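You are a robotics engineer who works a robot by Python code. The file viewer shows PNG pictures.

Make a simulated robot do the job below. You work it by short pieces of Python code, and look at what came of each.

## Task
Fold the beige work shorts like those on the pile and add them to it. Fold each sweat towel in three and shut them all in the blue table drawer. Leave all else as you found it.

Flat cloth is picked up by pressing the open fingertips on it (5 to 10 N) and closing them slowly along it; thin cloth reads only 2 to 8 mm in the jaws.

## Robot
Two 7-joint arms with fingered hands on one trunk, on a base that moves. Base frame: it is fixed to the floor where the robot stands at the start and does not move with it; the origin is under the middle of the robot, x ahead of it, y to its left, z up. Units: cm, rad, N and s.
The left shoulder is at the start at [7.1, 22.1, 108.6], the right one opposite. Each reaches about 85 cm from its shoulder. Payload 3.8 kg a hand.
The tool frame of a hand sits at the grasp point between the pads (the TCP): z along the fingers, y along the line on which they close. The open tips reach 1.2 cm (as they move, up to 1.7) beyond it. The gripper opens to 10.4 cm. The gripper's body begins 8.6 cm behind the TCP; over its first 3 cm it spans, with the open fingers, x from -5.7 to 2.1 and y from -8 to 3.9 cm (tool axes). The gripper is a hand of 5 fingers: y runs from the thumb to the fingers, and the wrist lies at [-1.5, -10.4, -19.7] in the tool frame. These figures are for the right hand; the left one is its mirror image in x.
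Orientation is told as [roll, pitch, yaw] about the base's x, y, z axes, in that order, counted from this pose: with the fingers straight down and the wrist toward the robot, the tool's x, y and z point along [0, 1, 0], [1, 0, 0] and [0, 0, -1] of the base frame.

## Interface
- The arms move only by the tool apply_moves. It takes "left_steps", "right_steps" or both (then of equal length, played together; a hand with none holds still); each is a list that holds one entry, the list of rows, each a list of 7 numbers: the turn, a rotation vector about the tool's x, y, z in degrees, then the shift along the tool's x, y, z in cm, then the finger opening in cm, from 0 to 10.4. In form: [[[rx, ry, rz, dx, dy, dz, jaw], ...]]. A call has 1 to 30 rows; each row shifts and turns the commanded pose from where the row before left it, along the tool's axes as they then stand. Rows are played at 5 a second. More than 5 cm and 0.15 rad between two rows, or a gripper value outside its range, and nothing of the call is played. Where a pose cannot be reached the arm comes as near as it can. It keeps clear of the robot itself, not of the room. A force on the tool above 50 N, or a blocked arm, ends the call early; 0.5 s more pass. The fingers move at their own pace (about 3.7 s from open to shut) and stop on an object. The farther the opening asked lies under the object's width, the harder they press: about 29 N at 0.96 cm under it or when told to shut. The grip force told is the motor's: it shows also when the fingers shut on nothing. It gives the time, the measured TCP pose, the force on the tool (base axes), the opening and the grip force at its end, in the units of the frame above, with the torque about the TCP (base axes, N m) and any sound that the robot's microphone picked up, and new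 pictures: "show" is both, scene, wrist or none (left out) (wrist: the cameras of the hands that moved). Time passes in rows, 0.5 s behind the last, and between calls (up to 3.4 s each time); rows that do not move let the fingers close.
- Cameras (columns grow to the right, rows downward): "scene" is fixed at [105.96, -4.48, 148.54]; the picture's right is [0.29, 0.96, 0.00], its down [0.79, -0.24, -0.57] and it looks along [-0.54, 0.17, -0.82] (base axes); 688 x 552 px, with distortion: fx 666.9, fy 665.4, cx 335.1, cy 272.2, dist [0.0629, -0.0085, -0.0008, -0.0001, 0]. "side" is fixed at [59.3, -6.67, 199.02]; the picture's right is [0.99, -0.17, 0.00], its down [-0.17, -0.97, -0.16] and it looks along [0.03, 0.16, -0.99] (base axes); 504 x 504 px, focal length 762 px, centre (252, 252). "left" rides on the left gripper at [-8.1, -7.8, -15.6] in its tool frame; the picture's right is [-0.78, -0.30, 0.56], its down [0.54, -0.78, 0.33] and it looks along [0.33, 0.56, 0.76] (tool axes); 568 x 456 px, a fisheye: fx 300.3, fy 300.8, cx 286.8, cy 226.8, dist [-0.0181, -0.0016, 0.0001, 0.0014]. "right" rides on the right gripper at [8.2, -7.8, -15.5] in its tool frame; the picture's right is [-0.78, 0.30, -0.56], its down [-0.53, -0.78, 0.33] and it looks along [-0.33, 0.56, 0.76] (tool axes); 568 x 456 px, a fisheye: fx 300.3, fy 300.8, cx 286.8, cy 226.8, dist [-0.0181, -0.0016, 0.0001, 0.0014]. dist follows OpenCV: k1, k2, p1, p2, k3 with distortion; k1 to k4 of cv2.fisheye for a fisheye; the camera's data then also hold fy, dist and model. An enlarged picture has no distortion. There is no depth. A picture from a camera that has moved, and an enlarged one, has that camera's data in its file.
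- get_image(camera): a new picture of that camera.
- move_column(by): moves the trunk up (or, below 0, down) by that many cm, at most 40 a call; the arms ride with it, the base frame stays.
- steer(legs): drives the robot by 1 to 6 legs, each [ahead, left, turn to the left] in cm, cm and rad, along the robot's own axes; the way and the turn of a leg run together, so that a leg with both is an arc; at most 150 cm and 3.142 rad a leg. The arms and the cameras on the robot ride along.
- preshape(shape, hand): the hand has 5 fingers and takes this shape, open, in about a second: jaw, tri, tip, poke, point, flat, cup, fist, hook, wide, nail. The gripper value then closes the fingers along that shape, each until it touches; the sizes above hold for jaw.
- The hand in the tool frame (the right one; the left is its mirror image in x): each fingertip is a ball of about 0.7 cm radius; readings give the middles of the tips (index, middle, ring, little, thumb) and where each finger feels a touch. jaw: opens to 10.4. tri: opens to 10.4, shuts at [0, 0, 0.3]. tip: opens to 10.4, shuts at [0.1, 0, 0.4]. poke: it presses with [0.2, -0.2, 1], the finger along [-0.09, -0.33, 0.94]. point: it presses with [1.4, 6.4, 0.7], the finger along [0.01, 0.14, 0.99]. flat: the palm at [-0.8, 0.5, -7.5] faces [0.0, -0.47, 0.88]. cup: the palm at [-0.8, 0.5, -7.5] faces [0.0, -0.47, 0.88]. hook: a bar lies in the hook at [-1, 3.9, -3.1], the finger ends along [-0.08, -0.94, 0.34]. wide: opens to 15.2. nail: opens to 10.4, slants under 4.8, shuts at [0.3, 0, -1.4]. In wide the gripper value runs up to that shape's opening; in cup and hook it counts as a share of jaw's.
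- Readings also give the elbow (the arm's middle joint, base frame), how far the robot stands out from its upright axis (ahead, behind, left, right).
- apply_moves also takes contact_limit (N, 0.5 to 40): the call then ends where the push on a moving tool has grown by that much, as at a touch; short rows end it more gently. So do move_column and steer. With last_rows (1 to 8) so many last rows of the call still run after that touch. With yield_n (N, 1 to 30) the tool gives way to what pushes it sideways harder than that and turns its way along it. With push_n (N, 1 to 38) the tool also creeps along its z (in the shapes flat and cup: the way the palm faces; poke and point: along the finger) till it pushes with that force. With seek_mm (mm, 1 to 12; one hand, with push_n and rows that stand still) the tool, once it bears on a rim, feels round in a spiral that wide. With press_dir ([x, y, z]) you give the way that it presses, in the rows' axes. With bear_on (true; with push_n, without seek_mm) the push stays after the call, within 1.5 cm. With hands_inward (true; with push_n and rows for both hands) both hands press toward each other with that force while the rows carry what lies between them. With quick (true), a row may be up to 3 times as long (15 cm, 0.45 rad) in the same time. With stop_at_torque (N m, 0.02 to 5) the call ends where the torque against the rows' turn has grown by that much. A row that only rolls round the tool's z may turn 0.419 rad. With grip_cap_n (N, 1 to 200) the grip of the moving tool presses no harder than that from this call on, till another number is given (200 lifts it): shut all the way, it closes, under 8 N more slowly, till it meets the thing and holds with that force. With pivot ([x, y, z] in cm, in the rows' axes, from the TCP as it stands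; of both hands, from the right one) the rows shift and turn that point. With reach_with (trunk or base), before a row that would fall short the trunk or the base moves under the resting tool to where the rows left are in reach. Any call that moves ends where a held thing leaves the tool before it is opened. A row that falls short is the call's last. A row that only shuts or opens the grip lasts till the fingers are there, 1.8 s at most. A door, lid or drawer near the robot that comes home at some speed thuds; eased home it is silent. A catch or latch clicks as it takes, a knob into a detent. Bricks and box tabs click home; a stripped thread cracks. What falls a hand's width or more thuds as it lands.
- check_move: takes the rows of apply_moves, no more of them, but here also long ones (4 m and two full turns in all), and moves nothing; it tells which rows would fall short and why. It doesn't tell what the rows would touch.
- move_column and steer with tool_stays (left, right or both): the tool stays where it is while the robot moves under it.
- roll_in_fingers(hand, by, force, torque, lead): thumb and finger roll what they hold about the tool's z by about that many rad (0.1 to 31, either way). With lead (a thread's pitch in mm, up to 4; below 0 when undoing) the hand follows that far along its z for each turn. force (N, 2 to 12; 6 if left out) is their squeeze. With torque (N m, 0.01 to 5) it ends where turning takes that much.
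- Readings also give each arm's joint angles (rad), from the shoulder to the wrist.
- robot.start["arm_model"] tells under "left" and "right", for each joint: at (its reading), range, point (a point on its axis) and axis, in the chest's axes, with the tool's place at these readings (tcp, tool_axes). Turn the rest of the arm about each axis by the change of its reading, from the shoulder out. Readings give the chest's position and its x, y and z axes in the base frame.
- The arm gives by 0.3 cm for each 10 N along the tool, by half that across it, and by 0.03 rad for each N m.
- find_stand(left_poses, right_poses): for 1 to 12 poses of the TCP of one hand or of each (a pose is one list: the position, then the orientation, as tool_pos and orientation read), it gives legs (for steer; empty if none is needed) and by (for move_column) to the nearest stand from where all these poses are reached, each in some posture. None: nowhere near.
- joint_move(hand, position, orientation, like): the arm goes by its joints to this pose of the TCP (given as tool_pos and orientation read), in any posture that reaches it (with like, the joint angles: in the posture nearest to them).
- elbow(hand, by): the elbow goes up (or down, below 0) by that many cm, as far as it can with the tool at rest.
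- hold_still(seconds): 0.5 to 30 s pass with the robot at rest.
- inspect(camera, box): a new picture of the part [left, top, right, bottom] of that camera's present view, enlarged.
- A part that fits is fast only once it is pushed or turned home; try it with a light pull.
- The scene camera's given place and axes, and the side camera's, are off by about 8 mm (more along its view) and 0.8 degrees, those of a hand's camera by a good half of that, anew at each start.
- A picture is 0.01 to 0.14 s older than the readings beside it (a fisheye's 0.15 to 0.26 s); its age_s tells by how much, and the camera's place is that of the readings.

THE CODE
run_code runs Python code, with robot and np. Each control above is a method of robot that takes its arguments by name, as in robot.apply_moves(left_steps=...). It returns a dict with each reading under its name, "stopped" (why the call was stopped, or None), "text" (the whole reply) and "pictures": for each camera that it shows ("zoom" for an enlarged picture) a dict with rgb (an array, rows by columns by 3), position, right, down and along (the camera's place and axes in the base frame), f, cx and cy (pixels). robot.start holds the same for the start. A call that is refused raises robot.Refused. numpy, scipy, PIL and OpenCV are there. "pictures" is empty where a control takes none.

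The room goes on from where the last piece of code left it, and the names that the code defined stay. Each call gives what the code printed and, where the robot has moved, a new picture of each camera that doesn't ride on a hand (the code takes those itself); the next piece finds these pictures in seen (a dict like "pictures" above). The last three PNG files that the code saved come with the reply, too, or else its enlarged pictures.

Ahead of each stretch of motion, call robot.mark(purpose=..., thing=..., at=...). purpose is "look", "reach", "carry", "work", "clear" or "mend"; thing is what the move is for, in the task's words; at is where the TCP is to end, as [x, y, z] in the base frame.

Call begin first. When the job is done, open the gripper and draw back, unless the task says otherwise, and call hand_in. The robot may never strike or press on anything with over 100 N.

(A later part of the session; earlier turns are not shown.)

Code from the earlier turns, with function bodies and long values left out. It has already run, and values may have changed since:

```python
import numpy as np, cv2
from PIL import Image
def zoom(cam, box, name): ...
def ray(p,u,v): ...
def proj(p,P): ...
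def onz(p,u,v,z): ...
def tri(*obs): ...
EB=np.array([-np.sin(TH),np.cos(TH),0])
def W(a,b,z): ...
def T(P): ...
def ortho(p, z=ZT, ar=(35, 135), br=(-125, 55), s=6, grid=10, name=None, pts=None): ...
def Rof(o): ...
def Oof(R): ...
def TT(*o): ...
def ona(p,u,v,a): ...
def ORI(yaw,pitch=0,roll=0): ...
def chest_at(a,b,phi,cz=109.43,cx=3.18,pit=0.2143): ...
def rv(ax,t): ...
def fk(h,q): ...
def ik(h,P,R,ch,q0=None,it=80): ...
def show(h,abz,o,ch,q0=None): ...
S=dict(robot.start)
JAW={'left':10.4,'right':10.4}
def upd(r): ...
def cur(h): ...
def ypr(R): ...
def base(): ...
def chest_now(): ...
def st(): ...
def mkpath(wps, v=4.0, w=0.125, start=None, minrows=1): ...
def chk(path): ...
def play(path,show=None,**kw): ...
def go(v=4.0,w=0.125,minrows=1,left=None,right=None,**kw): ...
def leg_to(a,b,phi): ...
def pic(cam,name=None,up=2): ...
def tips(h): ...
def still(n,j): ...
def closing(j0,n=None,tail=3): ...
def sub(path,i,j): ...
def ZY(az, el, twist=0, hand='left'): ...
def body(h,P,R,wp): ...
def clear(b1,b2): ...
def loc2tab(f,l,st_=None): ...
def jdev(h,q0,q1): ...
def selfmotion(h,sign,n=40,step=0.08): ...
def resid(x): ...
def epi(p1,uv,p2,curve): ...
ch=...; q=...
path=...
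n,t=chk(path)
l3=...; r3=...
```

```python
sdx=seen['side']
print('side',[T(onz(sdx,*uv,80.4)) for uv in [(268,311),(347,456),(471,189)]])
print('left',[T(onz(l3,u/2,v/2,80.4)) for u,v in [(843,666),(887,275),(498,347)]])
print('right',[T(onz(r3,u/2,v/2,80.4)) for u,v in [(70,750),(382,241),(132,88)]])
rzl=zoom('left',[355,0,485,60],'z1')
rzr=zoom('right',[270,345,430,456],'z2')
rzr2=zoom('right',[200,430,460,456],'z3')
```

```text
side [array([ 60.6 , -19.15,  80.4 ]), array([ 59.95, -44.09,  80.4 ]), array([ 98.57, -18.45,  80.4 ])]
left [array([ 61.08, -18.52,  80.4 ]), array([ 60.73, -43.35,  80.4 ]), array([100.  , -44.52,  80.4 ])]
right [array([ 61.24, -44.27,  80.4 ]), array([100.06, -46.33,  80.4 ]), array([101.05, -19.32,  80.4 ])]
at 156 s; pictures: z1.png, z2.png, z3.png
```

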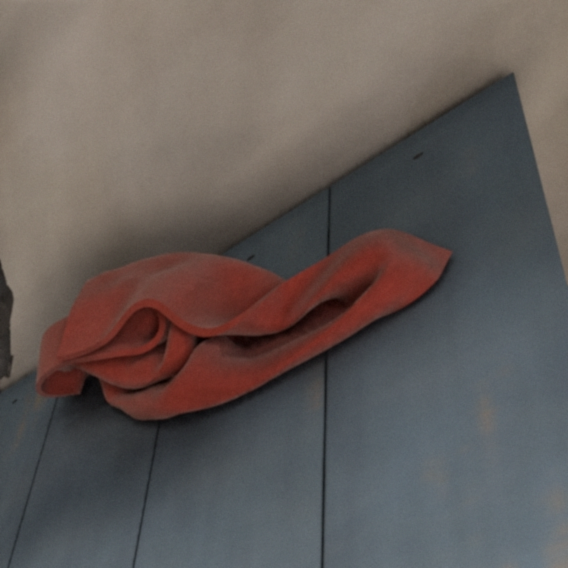

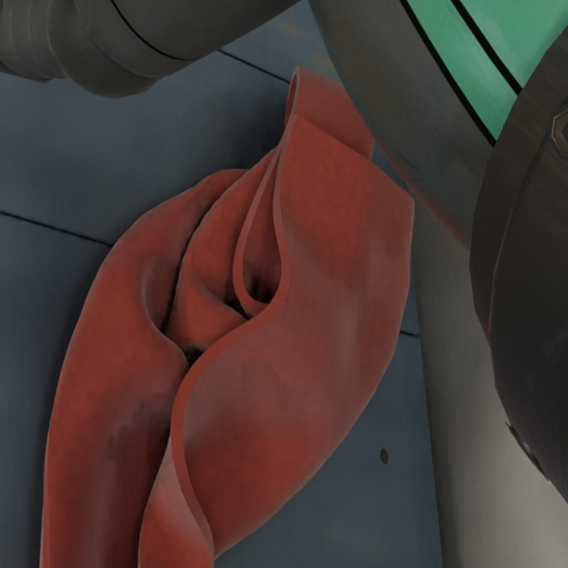

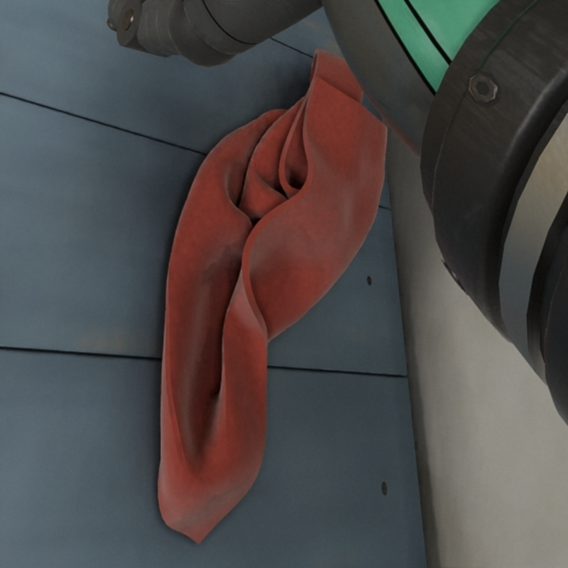

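```python
print('red near corner',TT((rzl,452,252),(rzr2,198,544)),'top corner',TT((rzl,57,356),(rzr,294,114)))
ch=chest_at(21,-45,1.35); q=[1.0,0.6,-0.6,1.5,1.2,-0.9,-0.5]
for a in (42.6,26,10): q=show('left',(a,7,71.5),(0,20,0),ch,q)
robot.mark(purpose='reach',thing='blue table drawer',at=W(42.6,7,71.5).round(1).tolist())
print(leg_to(21,-45,1.35))
r=upd(robot.steer(legs=[leg_to(21,-45,1.35)])); st()
l3=pic('left','left'); r3=pic('right','right')
```

```text
red near corner (array([ 51.57, -74.92,  80.58]), [0.46, 0.46]) top corner (array([ 73.74, -79.71,  85.35]), [0.69, 0.69])
left (42.6, 7, 71.5) (0, 20, 0) err 0.00 [ 0.9   0.22 -0.86  1.27  1.36 -0.88 -0.92] elbow [  1. -13.  87.] wrist [26.  8. 86.] ext 53.5
left (26, 7, 71.5) (0, 20, 0) err 0.00 [ 0.69  0.63 -0.68  1.57  1.6  -0.98 -1.07] elbow [-12. -17.  88.] wrist [ 9.  8. 86.] ext 48.0
left (10, 7, 71.5) (0, 20, 0) err 0.00 [ 0.46  0.93 -0.44  1.58  1.93 -1.11 -1.38] elbow [-20. -21.  91.] wrist [-7.  8. 86.] ext 47.9
[-7.675331803022567, -9.919250973506383, 1.346]
t 159.2 stopped None base [ 20.63 -44.49   1.34] chest [ 21.52 -41.75 109.57] travel [-17.2, 28.5]
  left [16.11  2.67 94.97] [22.2 12.3  0.1] gap 2.89 gf 0.0 F [ 0.43  0.59 -0.1 ] elb [-25. -19. 107.] q [ 1.34  1.38 -0.99  2.26  1.69 -0.88 -0.13]
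  right [56.72  0.62 96.02] [72.1  7.9 -0.3] gap 5.81 gf 0.1 F [0.35 0.08 0.  ] elb [ 72. -37. 101.] q [ 1.04  1.13 -0.57  2.24  0.86 -1.52  0.9 ]
at 159 s; pictures: scene, side, left.png, right.png
```

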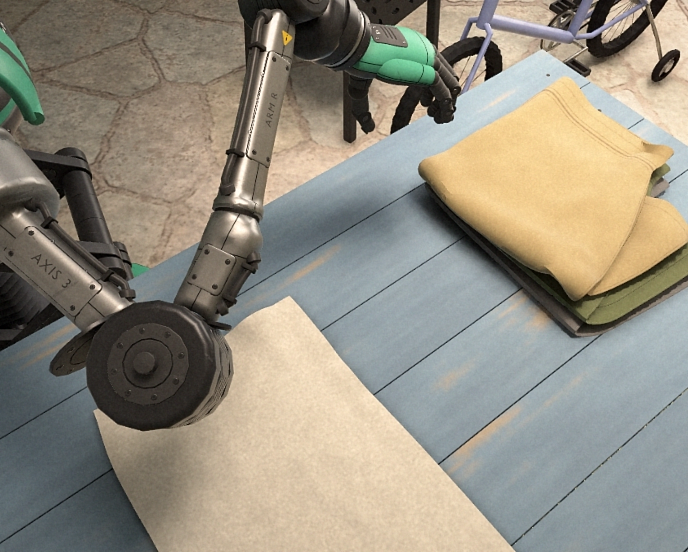

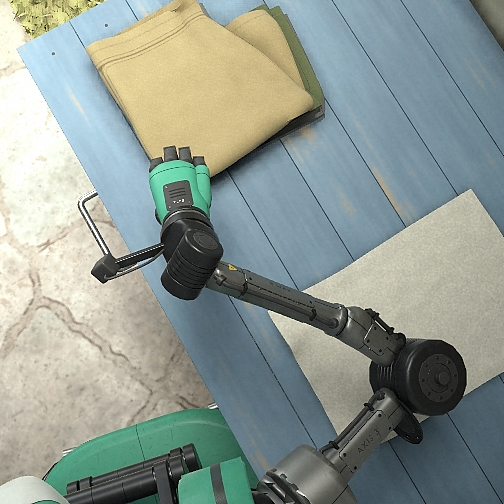

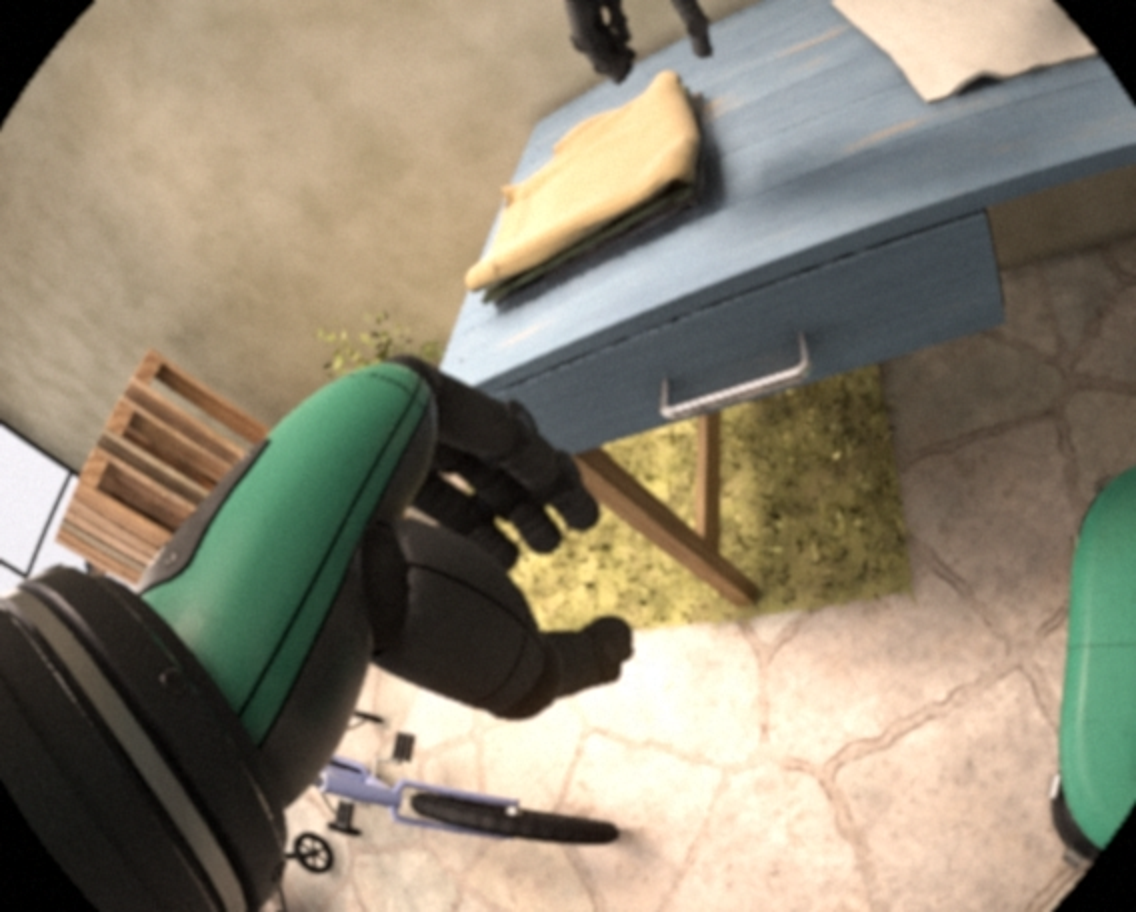

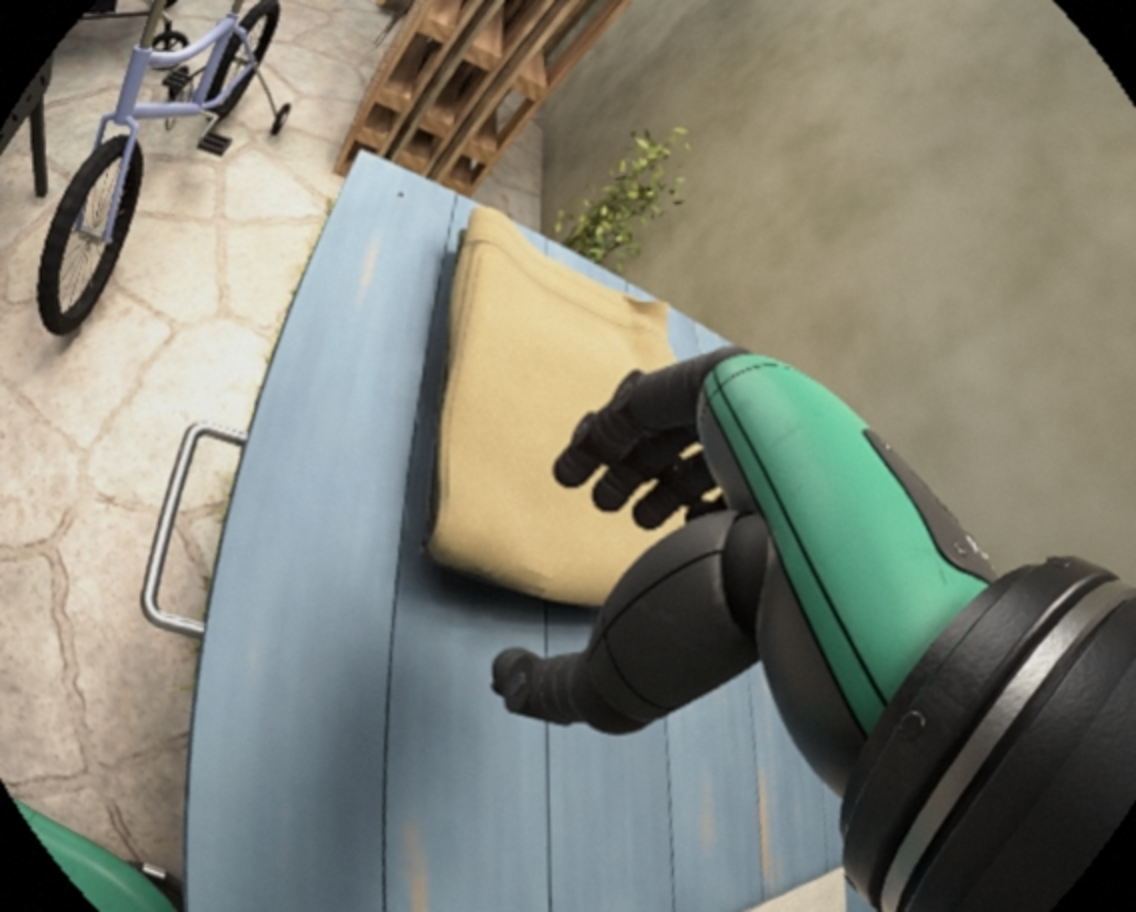

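```python
za=zoom('left',[315,140,425,240],'z1')
zb=zoom('right',[50,195,140,335],'z2')
zc=zoom('side',[60,180,160,280],'z3')
```

```text
at 159 s; pictures: z1.png, z2.png, z3.png
```

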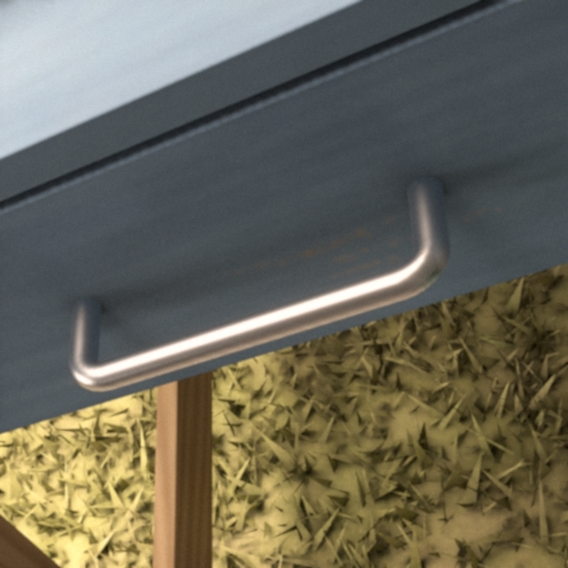

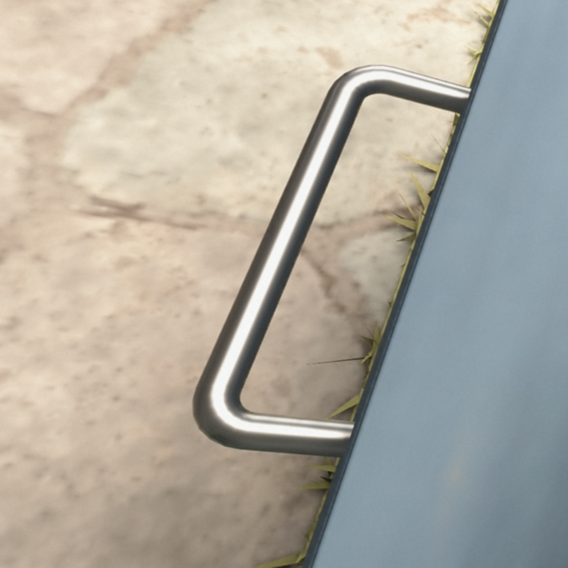

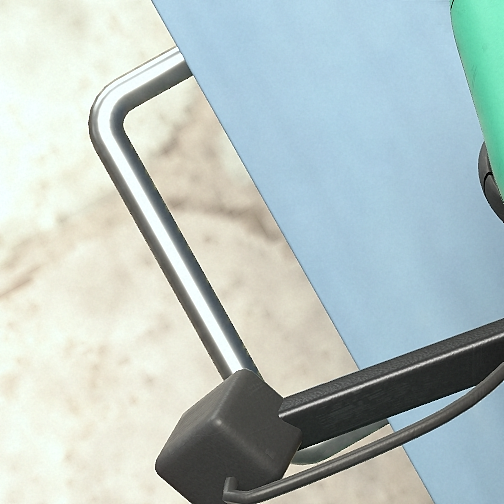

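```python
print(TT((za,90,375),(zb,355,85),(zc,108,112)),TT((za,425,272),(zb,220,422)))
print('post roots',[ona(za,*uv,47.0) for uv in [(88,305),(425,190)]])
print('front',[ona(l3,u/2,v/2,46.9) for u,v in [(987,212),(1004,320),(580,452)]])
path=mkpath({'left':[((33,6.3,81),(4,20,0),2.8),((41.3,7,75),(0,22,0),2.8),((42.6,7,71.5),(0,22,0),2.8),((10,7,71.5),(0,22,0),2.8)]},v=[4,3,2,4])
print(chk(path))
```

```text
(array([42.7 , 14.52, 70.45]), [0.48, 0.26, 0.61]) (array([43.06,  1.6 , 69.84]), [0.12, 0.12])
post roots [array([47.  , 15.7 , 69.89]), array([47.  ,  1.45, 69.76])]
front [array([ 46.9 , -17.71,  76.76]), array([ 46.9 , -17.4 ,  64.13]), array([46.9 , 31.57, 63.5 ])]
(30, 'every row is in reach\nleft fingertips at the last pose, as now bent (base frame): [[9.2, 10.2, 71.9], [8.6, 11.8, 71.9], [7.9, 13.3, 72.3], [7.2, 14.6, 73.5], [5.0, 9.4, 70.4]]')
at 159 s; pictures: scene, side
```

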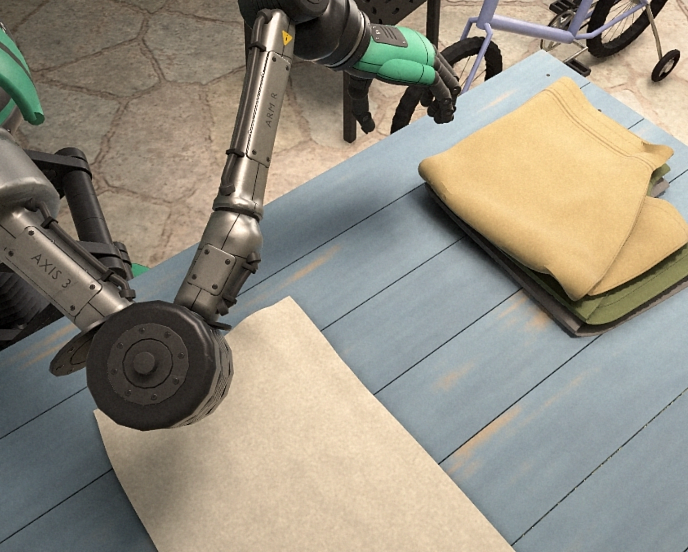

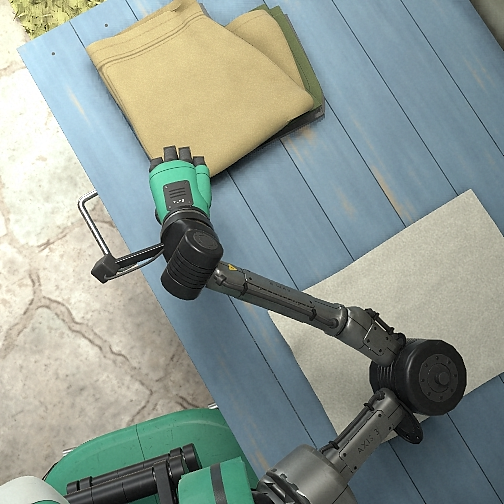

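```python
robot.mark(purpose='reach',thing='blue table drawer',at=W(42.8,7.3,69.6).round(1).tolist())
r=go(left=[((33,6.3,81),(4,20,0),2.8),((41.6,7.3,72.8),(0,22,0),2.8)],v=[4,3])
r=go(left=[((42.8,7.3,69.6),(0,22,0),2.8)],v=0.7,contact_limit=6); st()
za=zoom('left',[230,200,390,360],'z1')
if not r['stopped']:
    r=upd(robot.apply_moves(left_steps=[still(1,0)])); JAW['left']=0; st()
    if S['left_finger_gap']>0.5:
        robot.mark(purpose='work',thing='blue table drawer',at=W(24.8,7.3,69.6).round(1).tolist())
        p=T(cur('left')[0])
        r=go(left=[((p[0]-1,p[1],p[2]),None,0),((p[0]-18,p[1],p[2]),None,0)],v=[0.5,1.6],yield_n=8); st()
l3=pic('left','left'); r3=pic('right','right')
```

```text
t 164.1 stopped None base [ 20.62 -44.5    1.34] chest [ 21.54 -41.76 109.53] travel [-17.2, 28.5]
  left [42.69  7.33 69.63] [ 0.  22.2  0. ] gap 2.67 gf 0.1 F [-2.13 -0.28  0.5 ] elb [ -1. -10.  91.] q [ 1.06  0.31 -1.19  1.19  1.74 -0.65 -1.04]
  right [56.77  0.6  96.02] [72.1  8.  -0.2] gap 5.81 gf 0.1 F [0.39 0.18 0.1 ] elb [ 72. -37. 101.] q [ 1.04  1.13 -0.57  2.24  0.86 -1.52  0.9 ]
t 165.6 stopped None base [ 20.65 -44.5    1.34] chest [ 21.69 -41.74 109.51] travel [-17.2, 28.5]
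  left [43.15  7.26 69.64] [-0.1 21.9 -0.1] gap 0.0 gf 28.9 F [ 7.32  0.49 -0.4 ] elb [ -0. -10.  91.] q [ 1.07  0.3  -1.19  1.19  1.74 -0.65 -1.03]
  right [56.89  0.58 95.96] [72.1  7.9 -0.2] gap 5.81 gf 0.0 F [ 0.44  0.05 -0.1 ] elb [ 72. -37. 101.] q [ 1.04  1.13 -0.57  2.24  0.86 -1.52  0.9 ]
at 166 s; pictures: scene, side, z1.png, left.png, right.png
```

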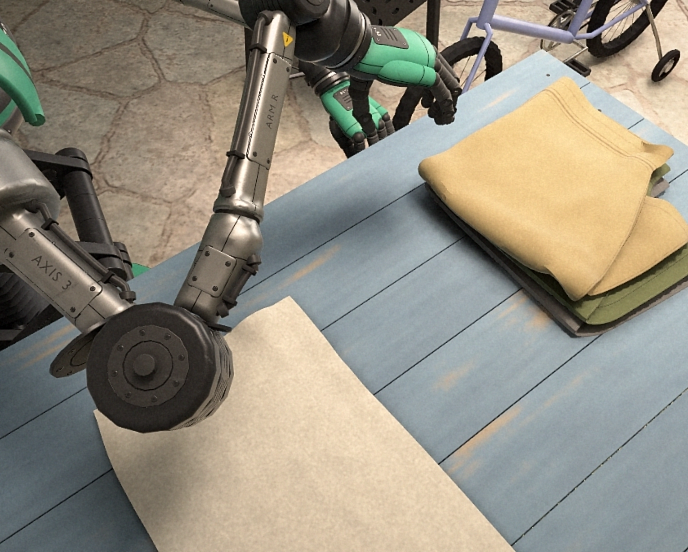

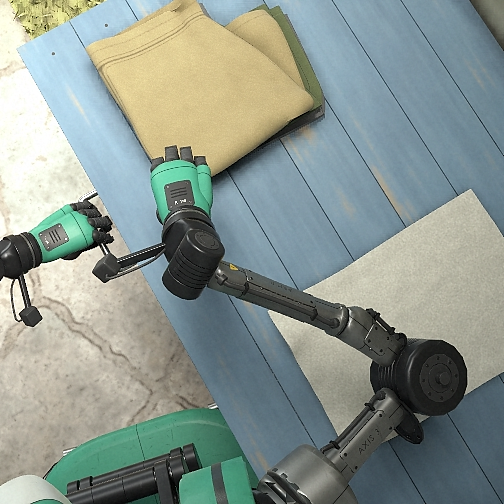

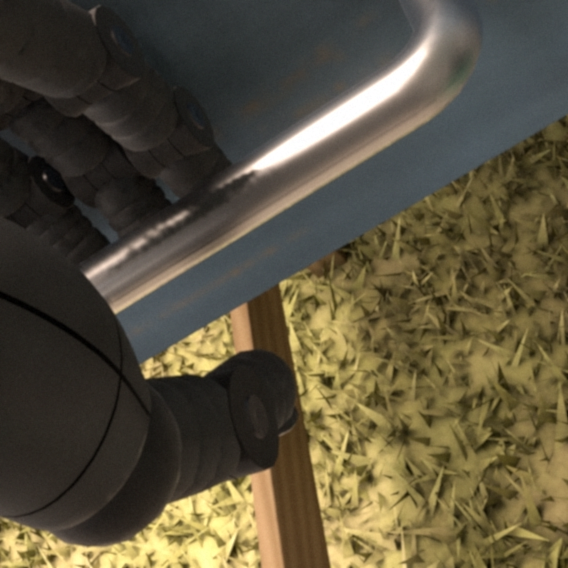

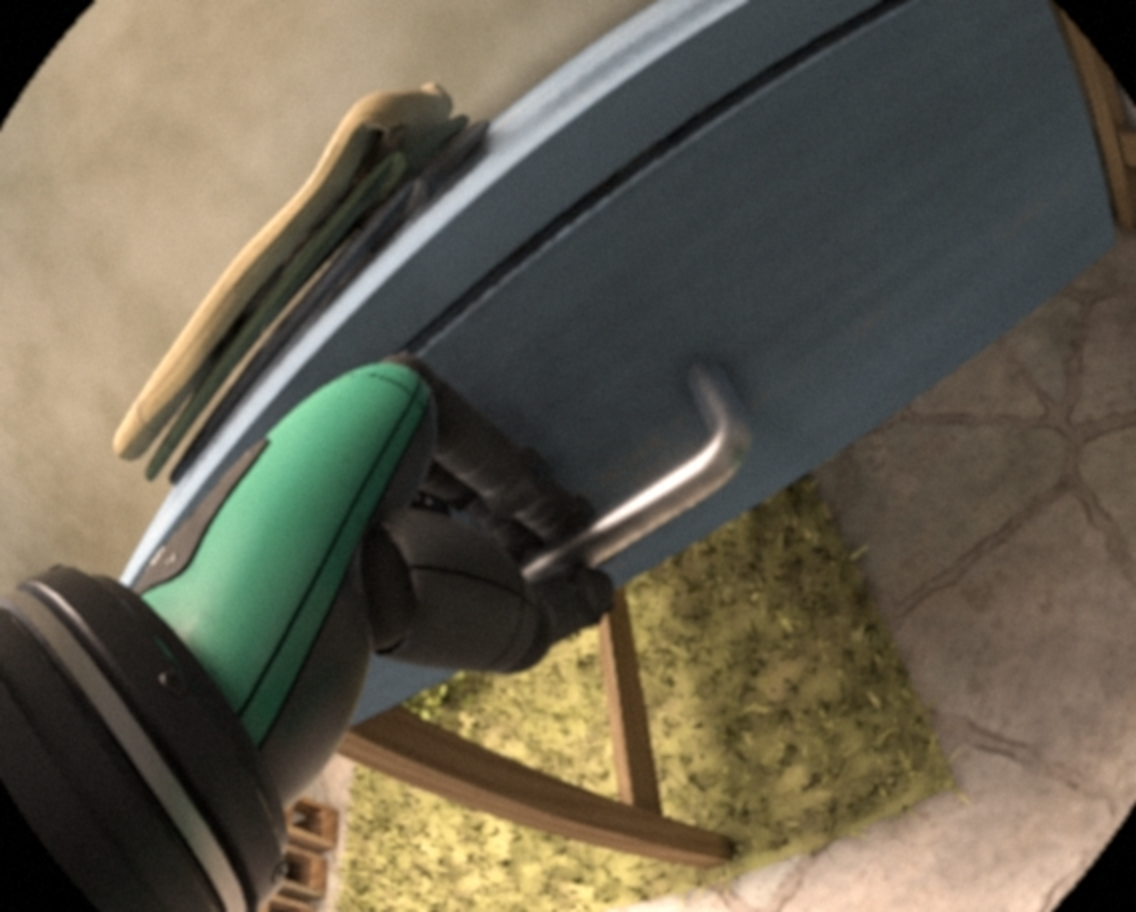

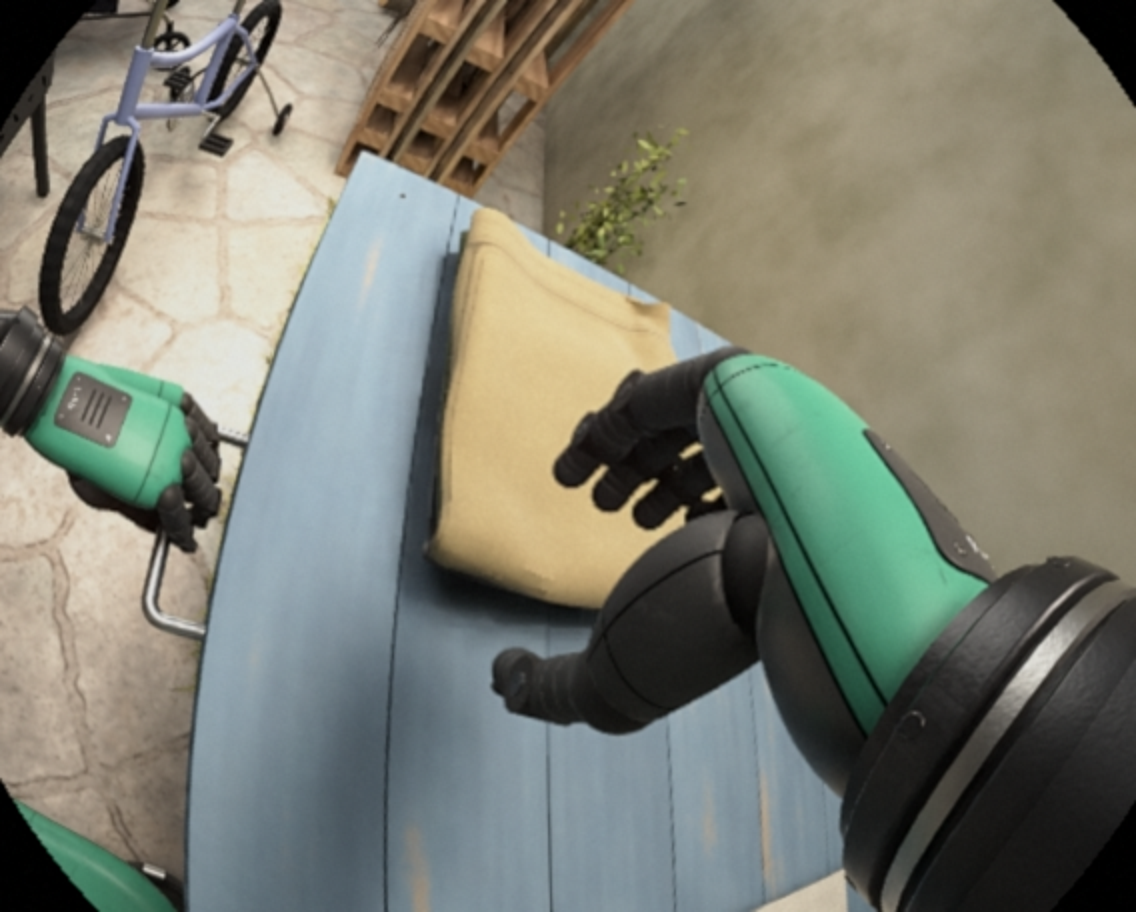

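```python
zs=zoom('left',[40,30,260,250],'z1')
robot.mark(purpose='work',thing='blue table drawer',at=W(24.8,7.3,69.6).round(1).tolist())
p=T(cur('left')[0])
r=go(left=[((p[0]-1,p[1],p[2]),None,0),((p[0]-18,p[1],p[2]),None,0)],v=[0.5,1.6],yield_n=8); st()
print([l for l in r['text'].split('\n') if 'sound' in l or 'heard' in l])
l3=pic('left','left'); r3=pic('right','right')
```

```text
t 168.7 stopped None base [ 20.62 -44.5    1.34] chest [ 21.75 -41.72 109.51] travel [-17.2, 28.5]
  left [25.64  7.29 69.55] [-0.5 22.3 -0.5] gap 0.0 gf 28.9 F [18.41  2.79  0.  ] elb [-13. -15.  91.] q [ 0.84  0.75 -0.97  1.5   1.92 -0.8  -1.25]
  right [56.93  0.6  95.93] [72.1  7.9 -0.1] gap 5.81 gf 0.2 F [0.45 0.37 0.1 ] elb [ 72. -37. 101.] q [ 1.04  1.13 -0.57  2.24  0.86 -1.52  0.9 ]
[]
at 169 s; pictures: scene, side, z1.png, left.png, right.png
```

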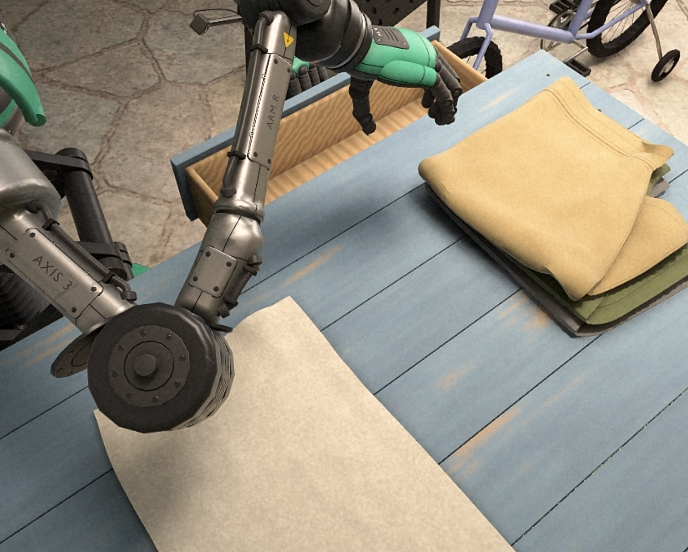

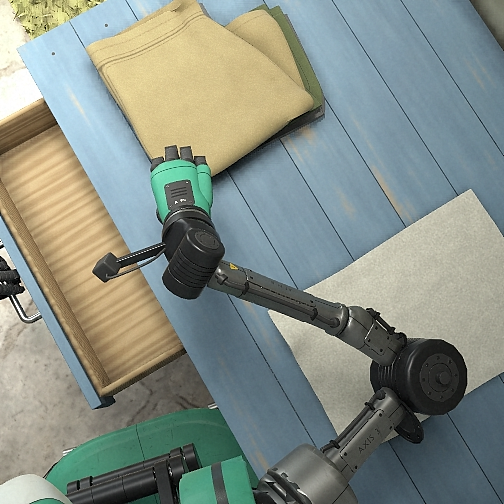

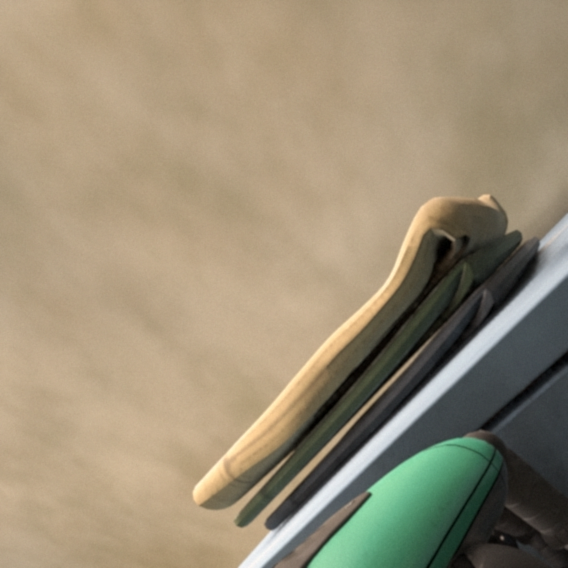

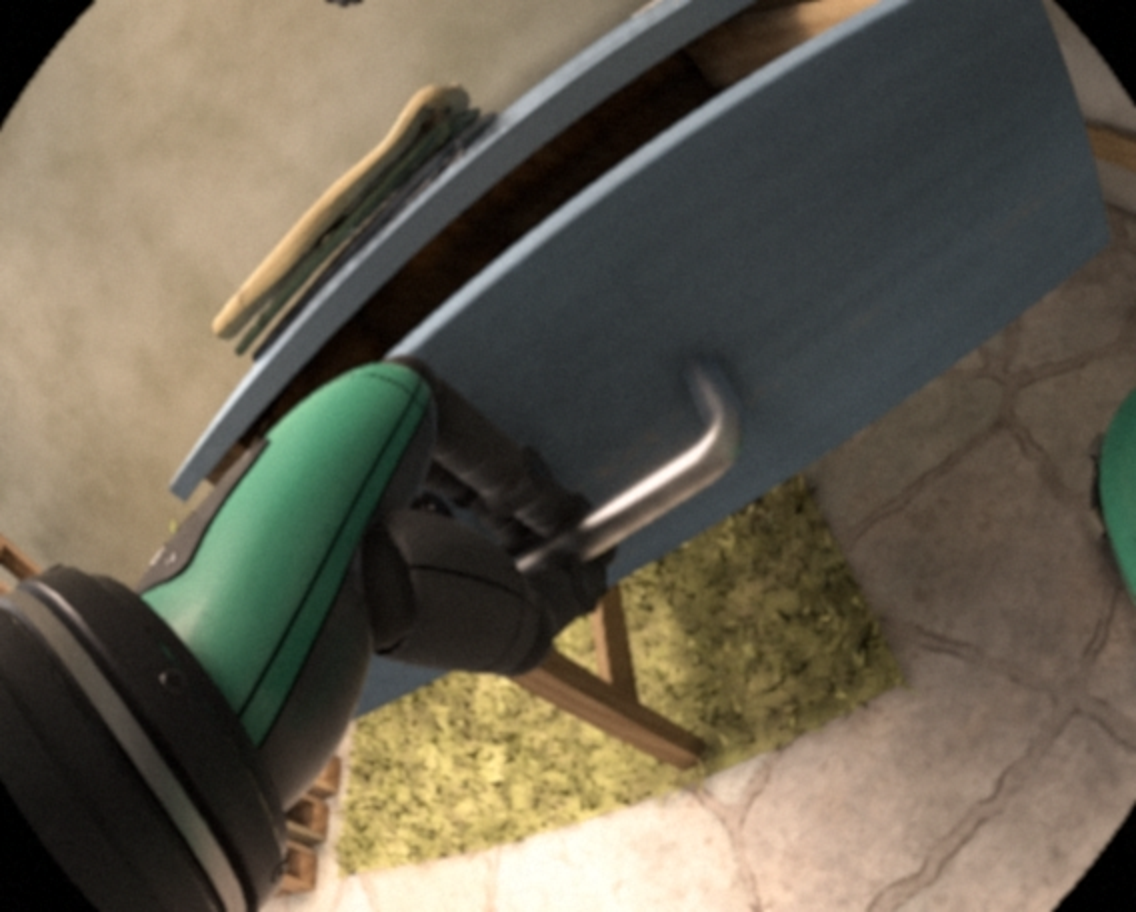

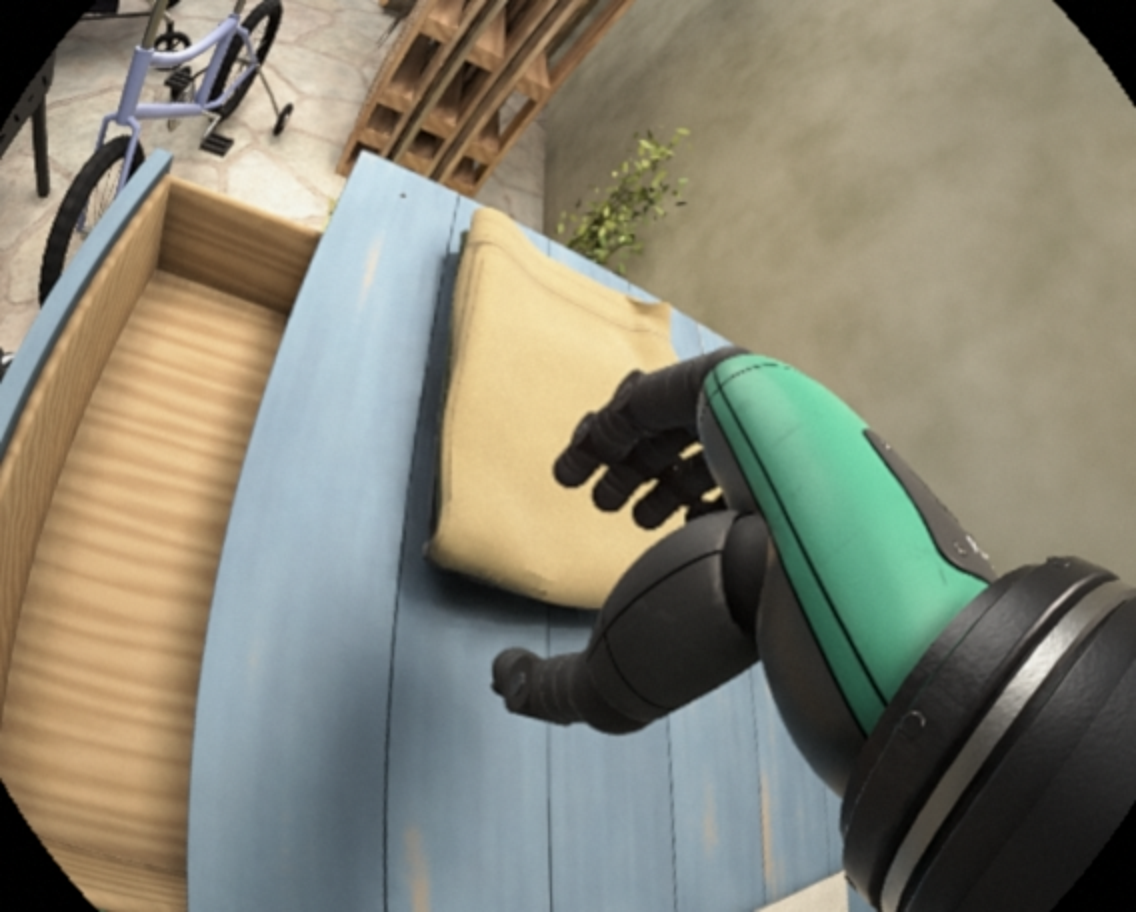

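```python
za=robot.inspect(camera='left',box=[110,0,430,240])['pictures']['zoom']
Image.fromarray((255*(za['rgb']/255.)**0.45).astype(np.uint8)).save('z1.png')
ortho(seen['side'],75.5,ar=(15,60),br=(-30,40),s=12,grid=5,name='o1')
print('floor corner',[T(onz(r3,80,133,z)) for z in (64.5,65,66)],'rim',T(onz(r3,85,89,75.5)))
```

```text
floor corner [array([32.97, 33.12, 64.5 ]), array([33.12, 32.68, 65.  ]), array([33.4 , 31.82, 66.  ])] rim [32.48 32.87 75.5 ]
at 169 s; pictures: z1.png, o1.png
```

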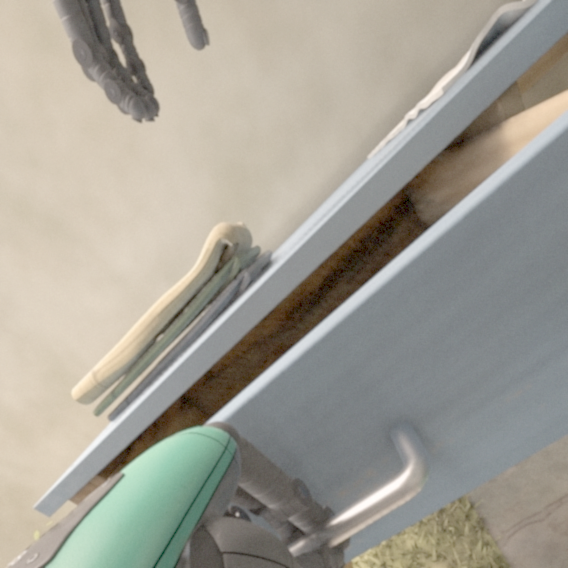

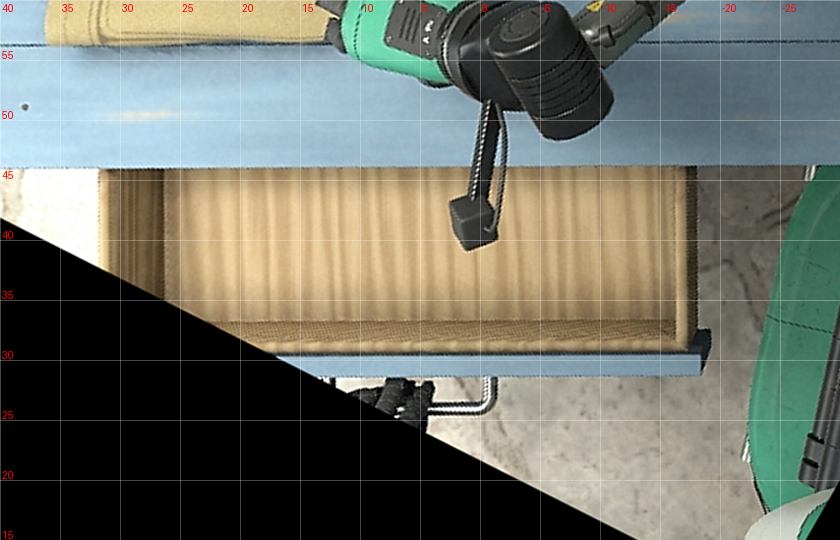

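```python
def onb(p,u,v,b):
    o,d=ray(p,u,v); return T(o+d*(b-o@EB)/(d@EB))
print(onb(za,412,198,-16.2),onb(za,425,222,-16.2),onb(za,185,400,31))
```

```text
[ 78.36 -16.2   72.3 ] [ 77.84 -16.2   68.67] [73.69 31.   73.79]
at 169 s; pictures: none, as the robot has not moved
```

```python
robot.mark(purpose='work',thing='blue table drawer',at=W(7,7.3,69.6).round(1).tolist())
p=T(cur('left')[0])
r=go(left=[((p[0]-9,p[1],p[2]),None,0)],v=1.5,yield_n=8); st()
if not r['stopped'] and S['left_ft_force'] and T(S['left_ft_force'])[0]<26:
    p=T(cur('left')[0])
    r=go(left=[((6.5,p[1],p[2]),None,0)],v=0.6,contact_limit=10); st()
l3=pic('left'); r3=pic('right','right')
```

```text
t 170.3 stopped None base [ 20.64 -44.49   1.34] chest [ 21.74 -41.72 109.51] travel [-17.2, 28.5]
  left [16.63  7.22 69.55] [-0.5 22.3 -0.4] gap 0.0 gf 28.9 F [18.85  4.55 -0.3 ] elb [-18. -18.  93.] q [ 0.71  0.92 -0.83  1.53  2.07 -0.91 -1.42]
  right [56.93  0.6  95.93] [72.1  7.9 -0.1] gap 5.81 gf 0.0 F [ 0.32 -0.01  0.  ] elb [ 72. -37. 101.] q [ 1.04  1.13 -0.57  2.24  0.86 -1.52  0.9 ]
t 174.7 stopped None base [ 20.64 -44.49   1.34] chest [ 21.75 -41.7  109.58] travel [-17.2, 28.5]
  left [ 6.52  7.18 69.6 ] [-0.6 22.4 -0.4] gap 0.0 gf 29.4 F [18.98  6.63 -0.3 ] elb [-22. -20.  95.] q [ 0.59  1.08 -0.72  1.46  2.26 -1.05 -1.64]
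  right [56.97  0.69 95.9 ] [72.1  7.9 -0.1] gap 5.81 gf 0.1 F [0.26 0.12 0.  ] elb [ 72. -37. 101.] q [ 1.04  1.13 -0.57  2.24  0.86 -1.52  0.9 ]
at 175 s; pictures: scene, side, right.png
```

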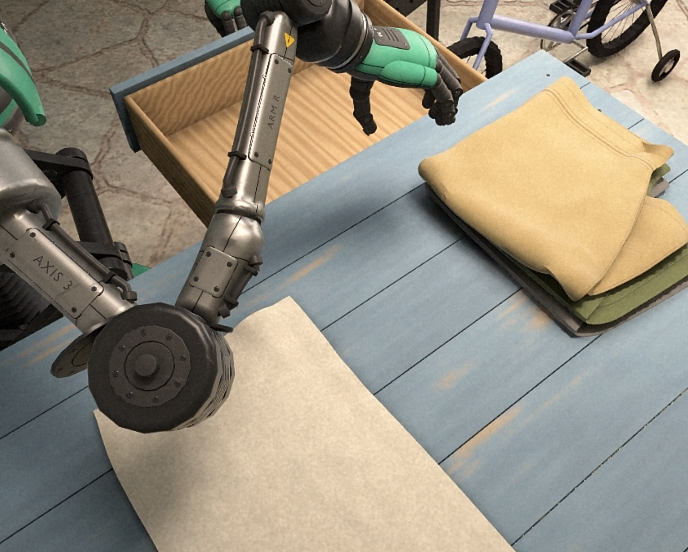

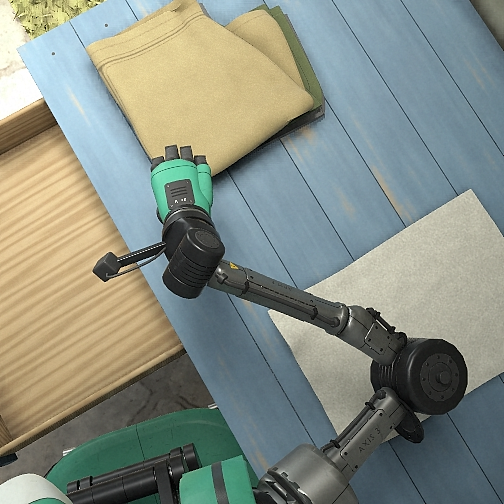

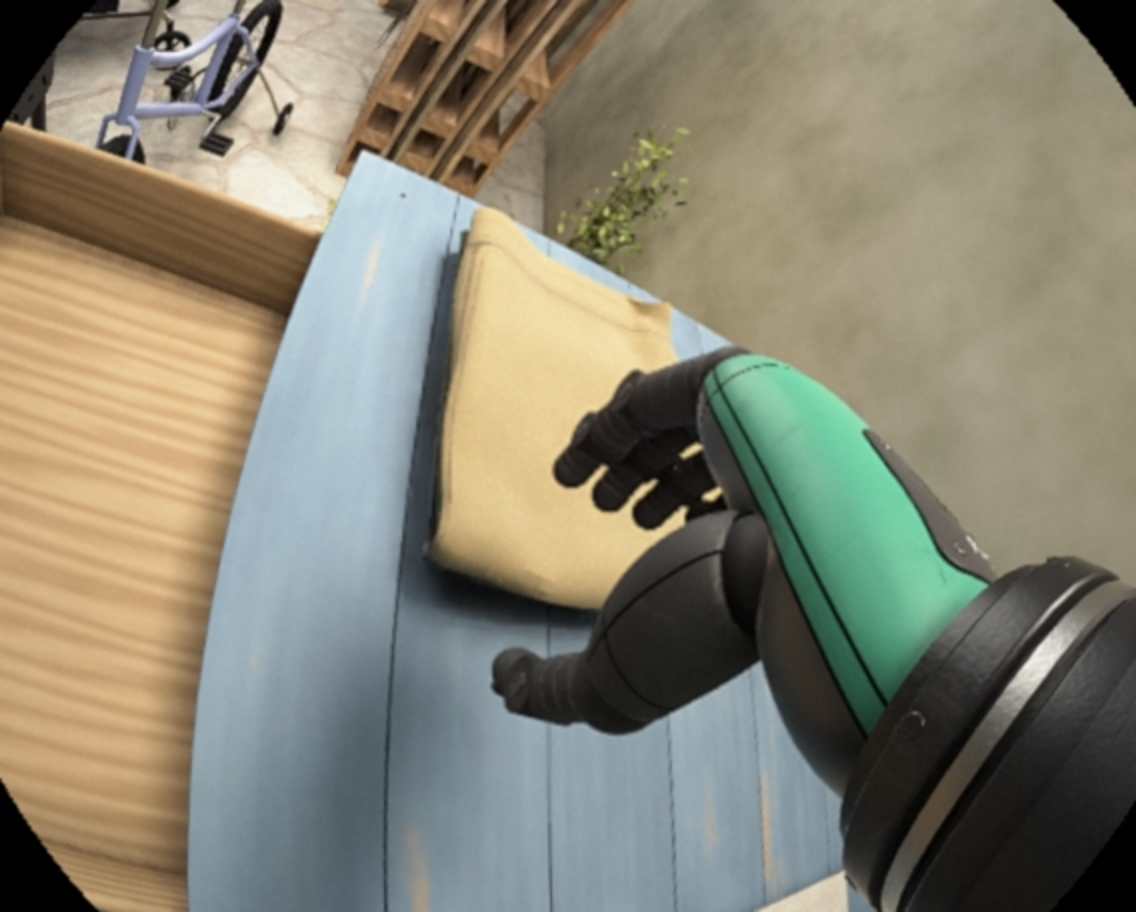

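```python
def via_base(abz,o,target):
    # pose now, that rides to (abz,o) when the base goes to target
    a0,b0,ph=base(); a1,b1,p1=target
    da,db=abz[0]-a1,abz[1]-b1; f=da*np.cos(p1)+db*np.sin(p1); l=-da*np.sin(p1)+db*np.cos(p1)
    A=loc2tab(f,l); return (A[0],A[1],abz[2]),(o[0]+np.degrees(ph-p1),o[1],o[2])
tgt=(20.6,-44.5,0.4)
pl,ol=via_base((72.5,-22.3,91),(-14,0,-6),tgt); pr,orr=via_base((72.1,-40.7,91),(10,0,5),tgt)
print(pl,ol,pr,orr)
p=T(cur('left')[0])
path=mkpath({'left':[((p[0]+0.7,p[1],p[2]),None,2.8),((p[0]-0.6,p[1],74),(0,22,0),2.8),((p[0]+2,p[1],84),(5,18,0),4),(pl,ol,6)],
             'right':[(None,None,6),(None,None,6),(None,None,6),(pr,orr,6)]},v=[0.14,2,3.5,4])
n,t=chk(path); print(n,t[:400])
if t.startswith('every'):
    robot.mark(purpose='clear',thing='blue table drawer',at=W(*pl).round(1).tolist())
    r=play(path); st()
    l3=pic('left','left'); r3=pic('right','right')
```

```text
(np.float64(33.15713516904901), np.float64(10.55335861082385), 91) (np.float64(40.029920080836625), 0, -6) (np.float64(47.813748520761926), np.float64(-0.5778446061869102), 91) (np.float64(64.02992008083663), 0, 5)
20 every row is in reach
left fingertips at the last pose, as now bent (base frame): [[27.6, 21.5, 90.4], [25.8, 21.7, 90.7], [24.3, 22.4, 90.6], [23.4, 24.3, 91.7], [26.7, 21.0, 90.9]]
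right fingertips at the last pose, as now bent (base frame): [[44.7, 19.6, 90.7], [46.3, 19.5, 90.6], [48.1, 19.3, 90.8], [49.6, 19.4, 91.9], [44.5, 12.1, 90.8]]
t 179.8 stopped None base [ 20.64 -44.49   1.34] chest [ 21.62 -41.77 109.57] travel [-17.2, 28.5]
  left [32.38 10.61 91.01] [40.5 -0.1 -5.6] gap 5.91 gf 0.1 F [ 0.08  0.5  -0.2 ] elb [ -6.  -6. 100.] q [ 1.38  0.55 -1.02  1.72  1.1  -1.3   0.41]
  right [47.67 -0.63 91.06] [64.1 -0.   4.8] gap 5.81 gf 0.1 F [0.58 0.42 0.  ] elb [ 68. -31.  97.] q [ 1.05  0.87 -0.73  2.28  0.72 -1.77  1.21]
at 180 s; pictures: scene, side, left.png, right.png
```

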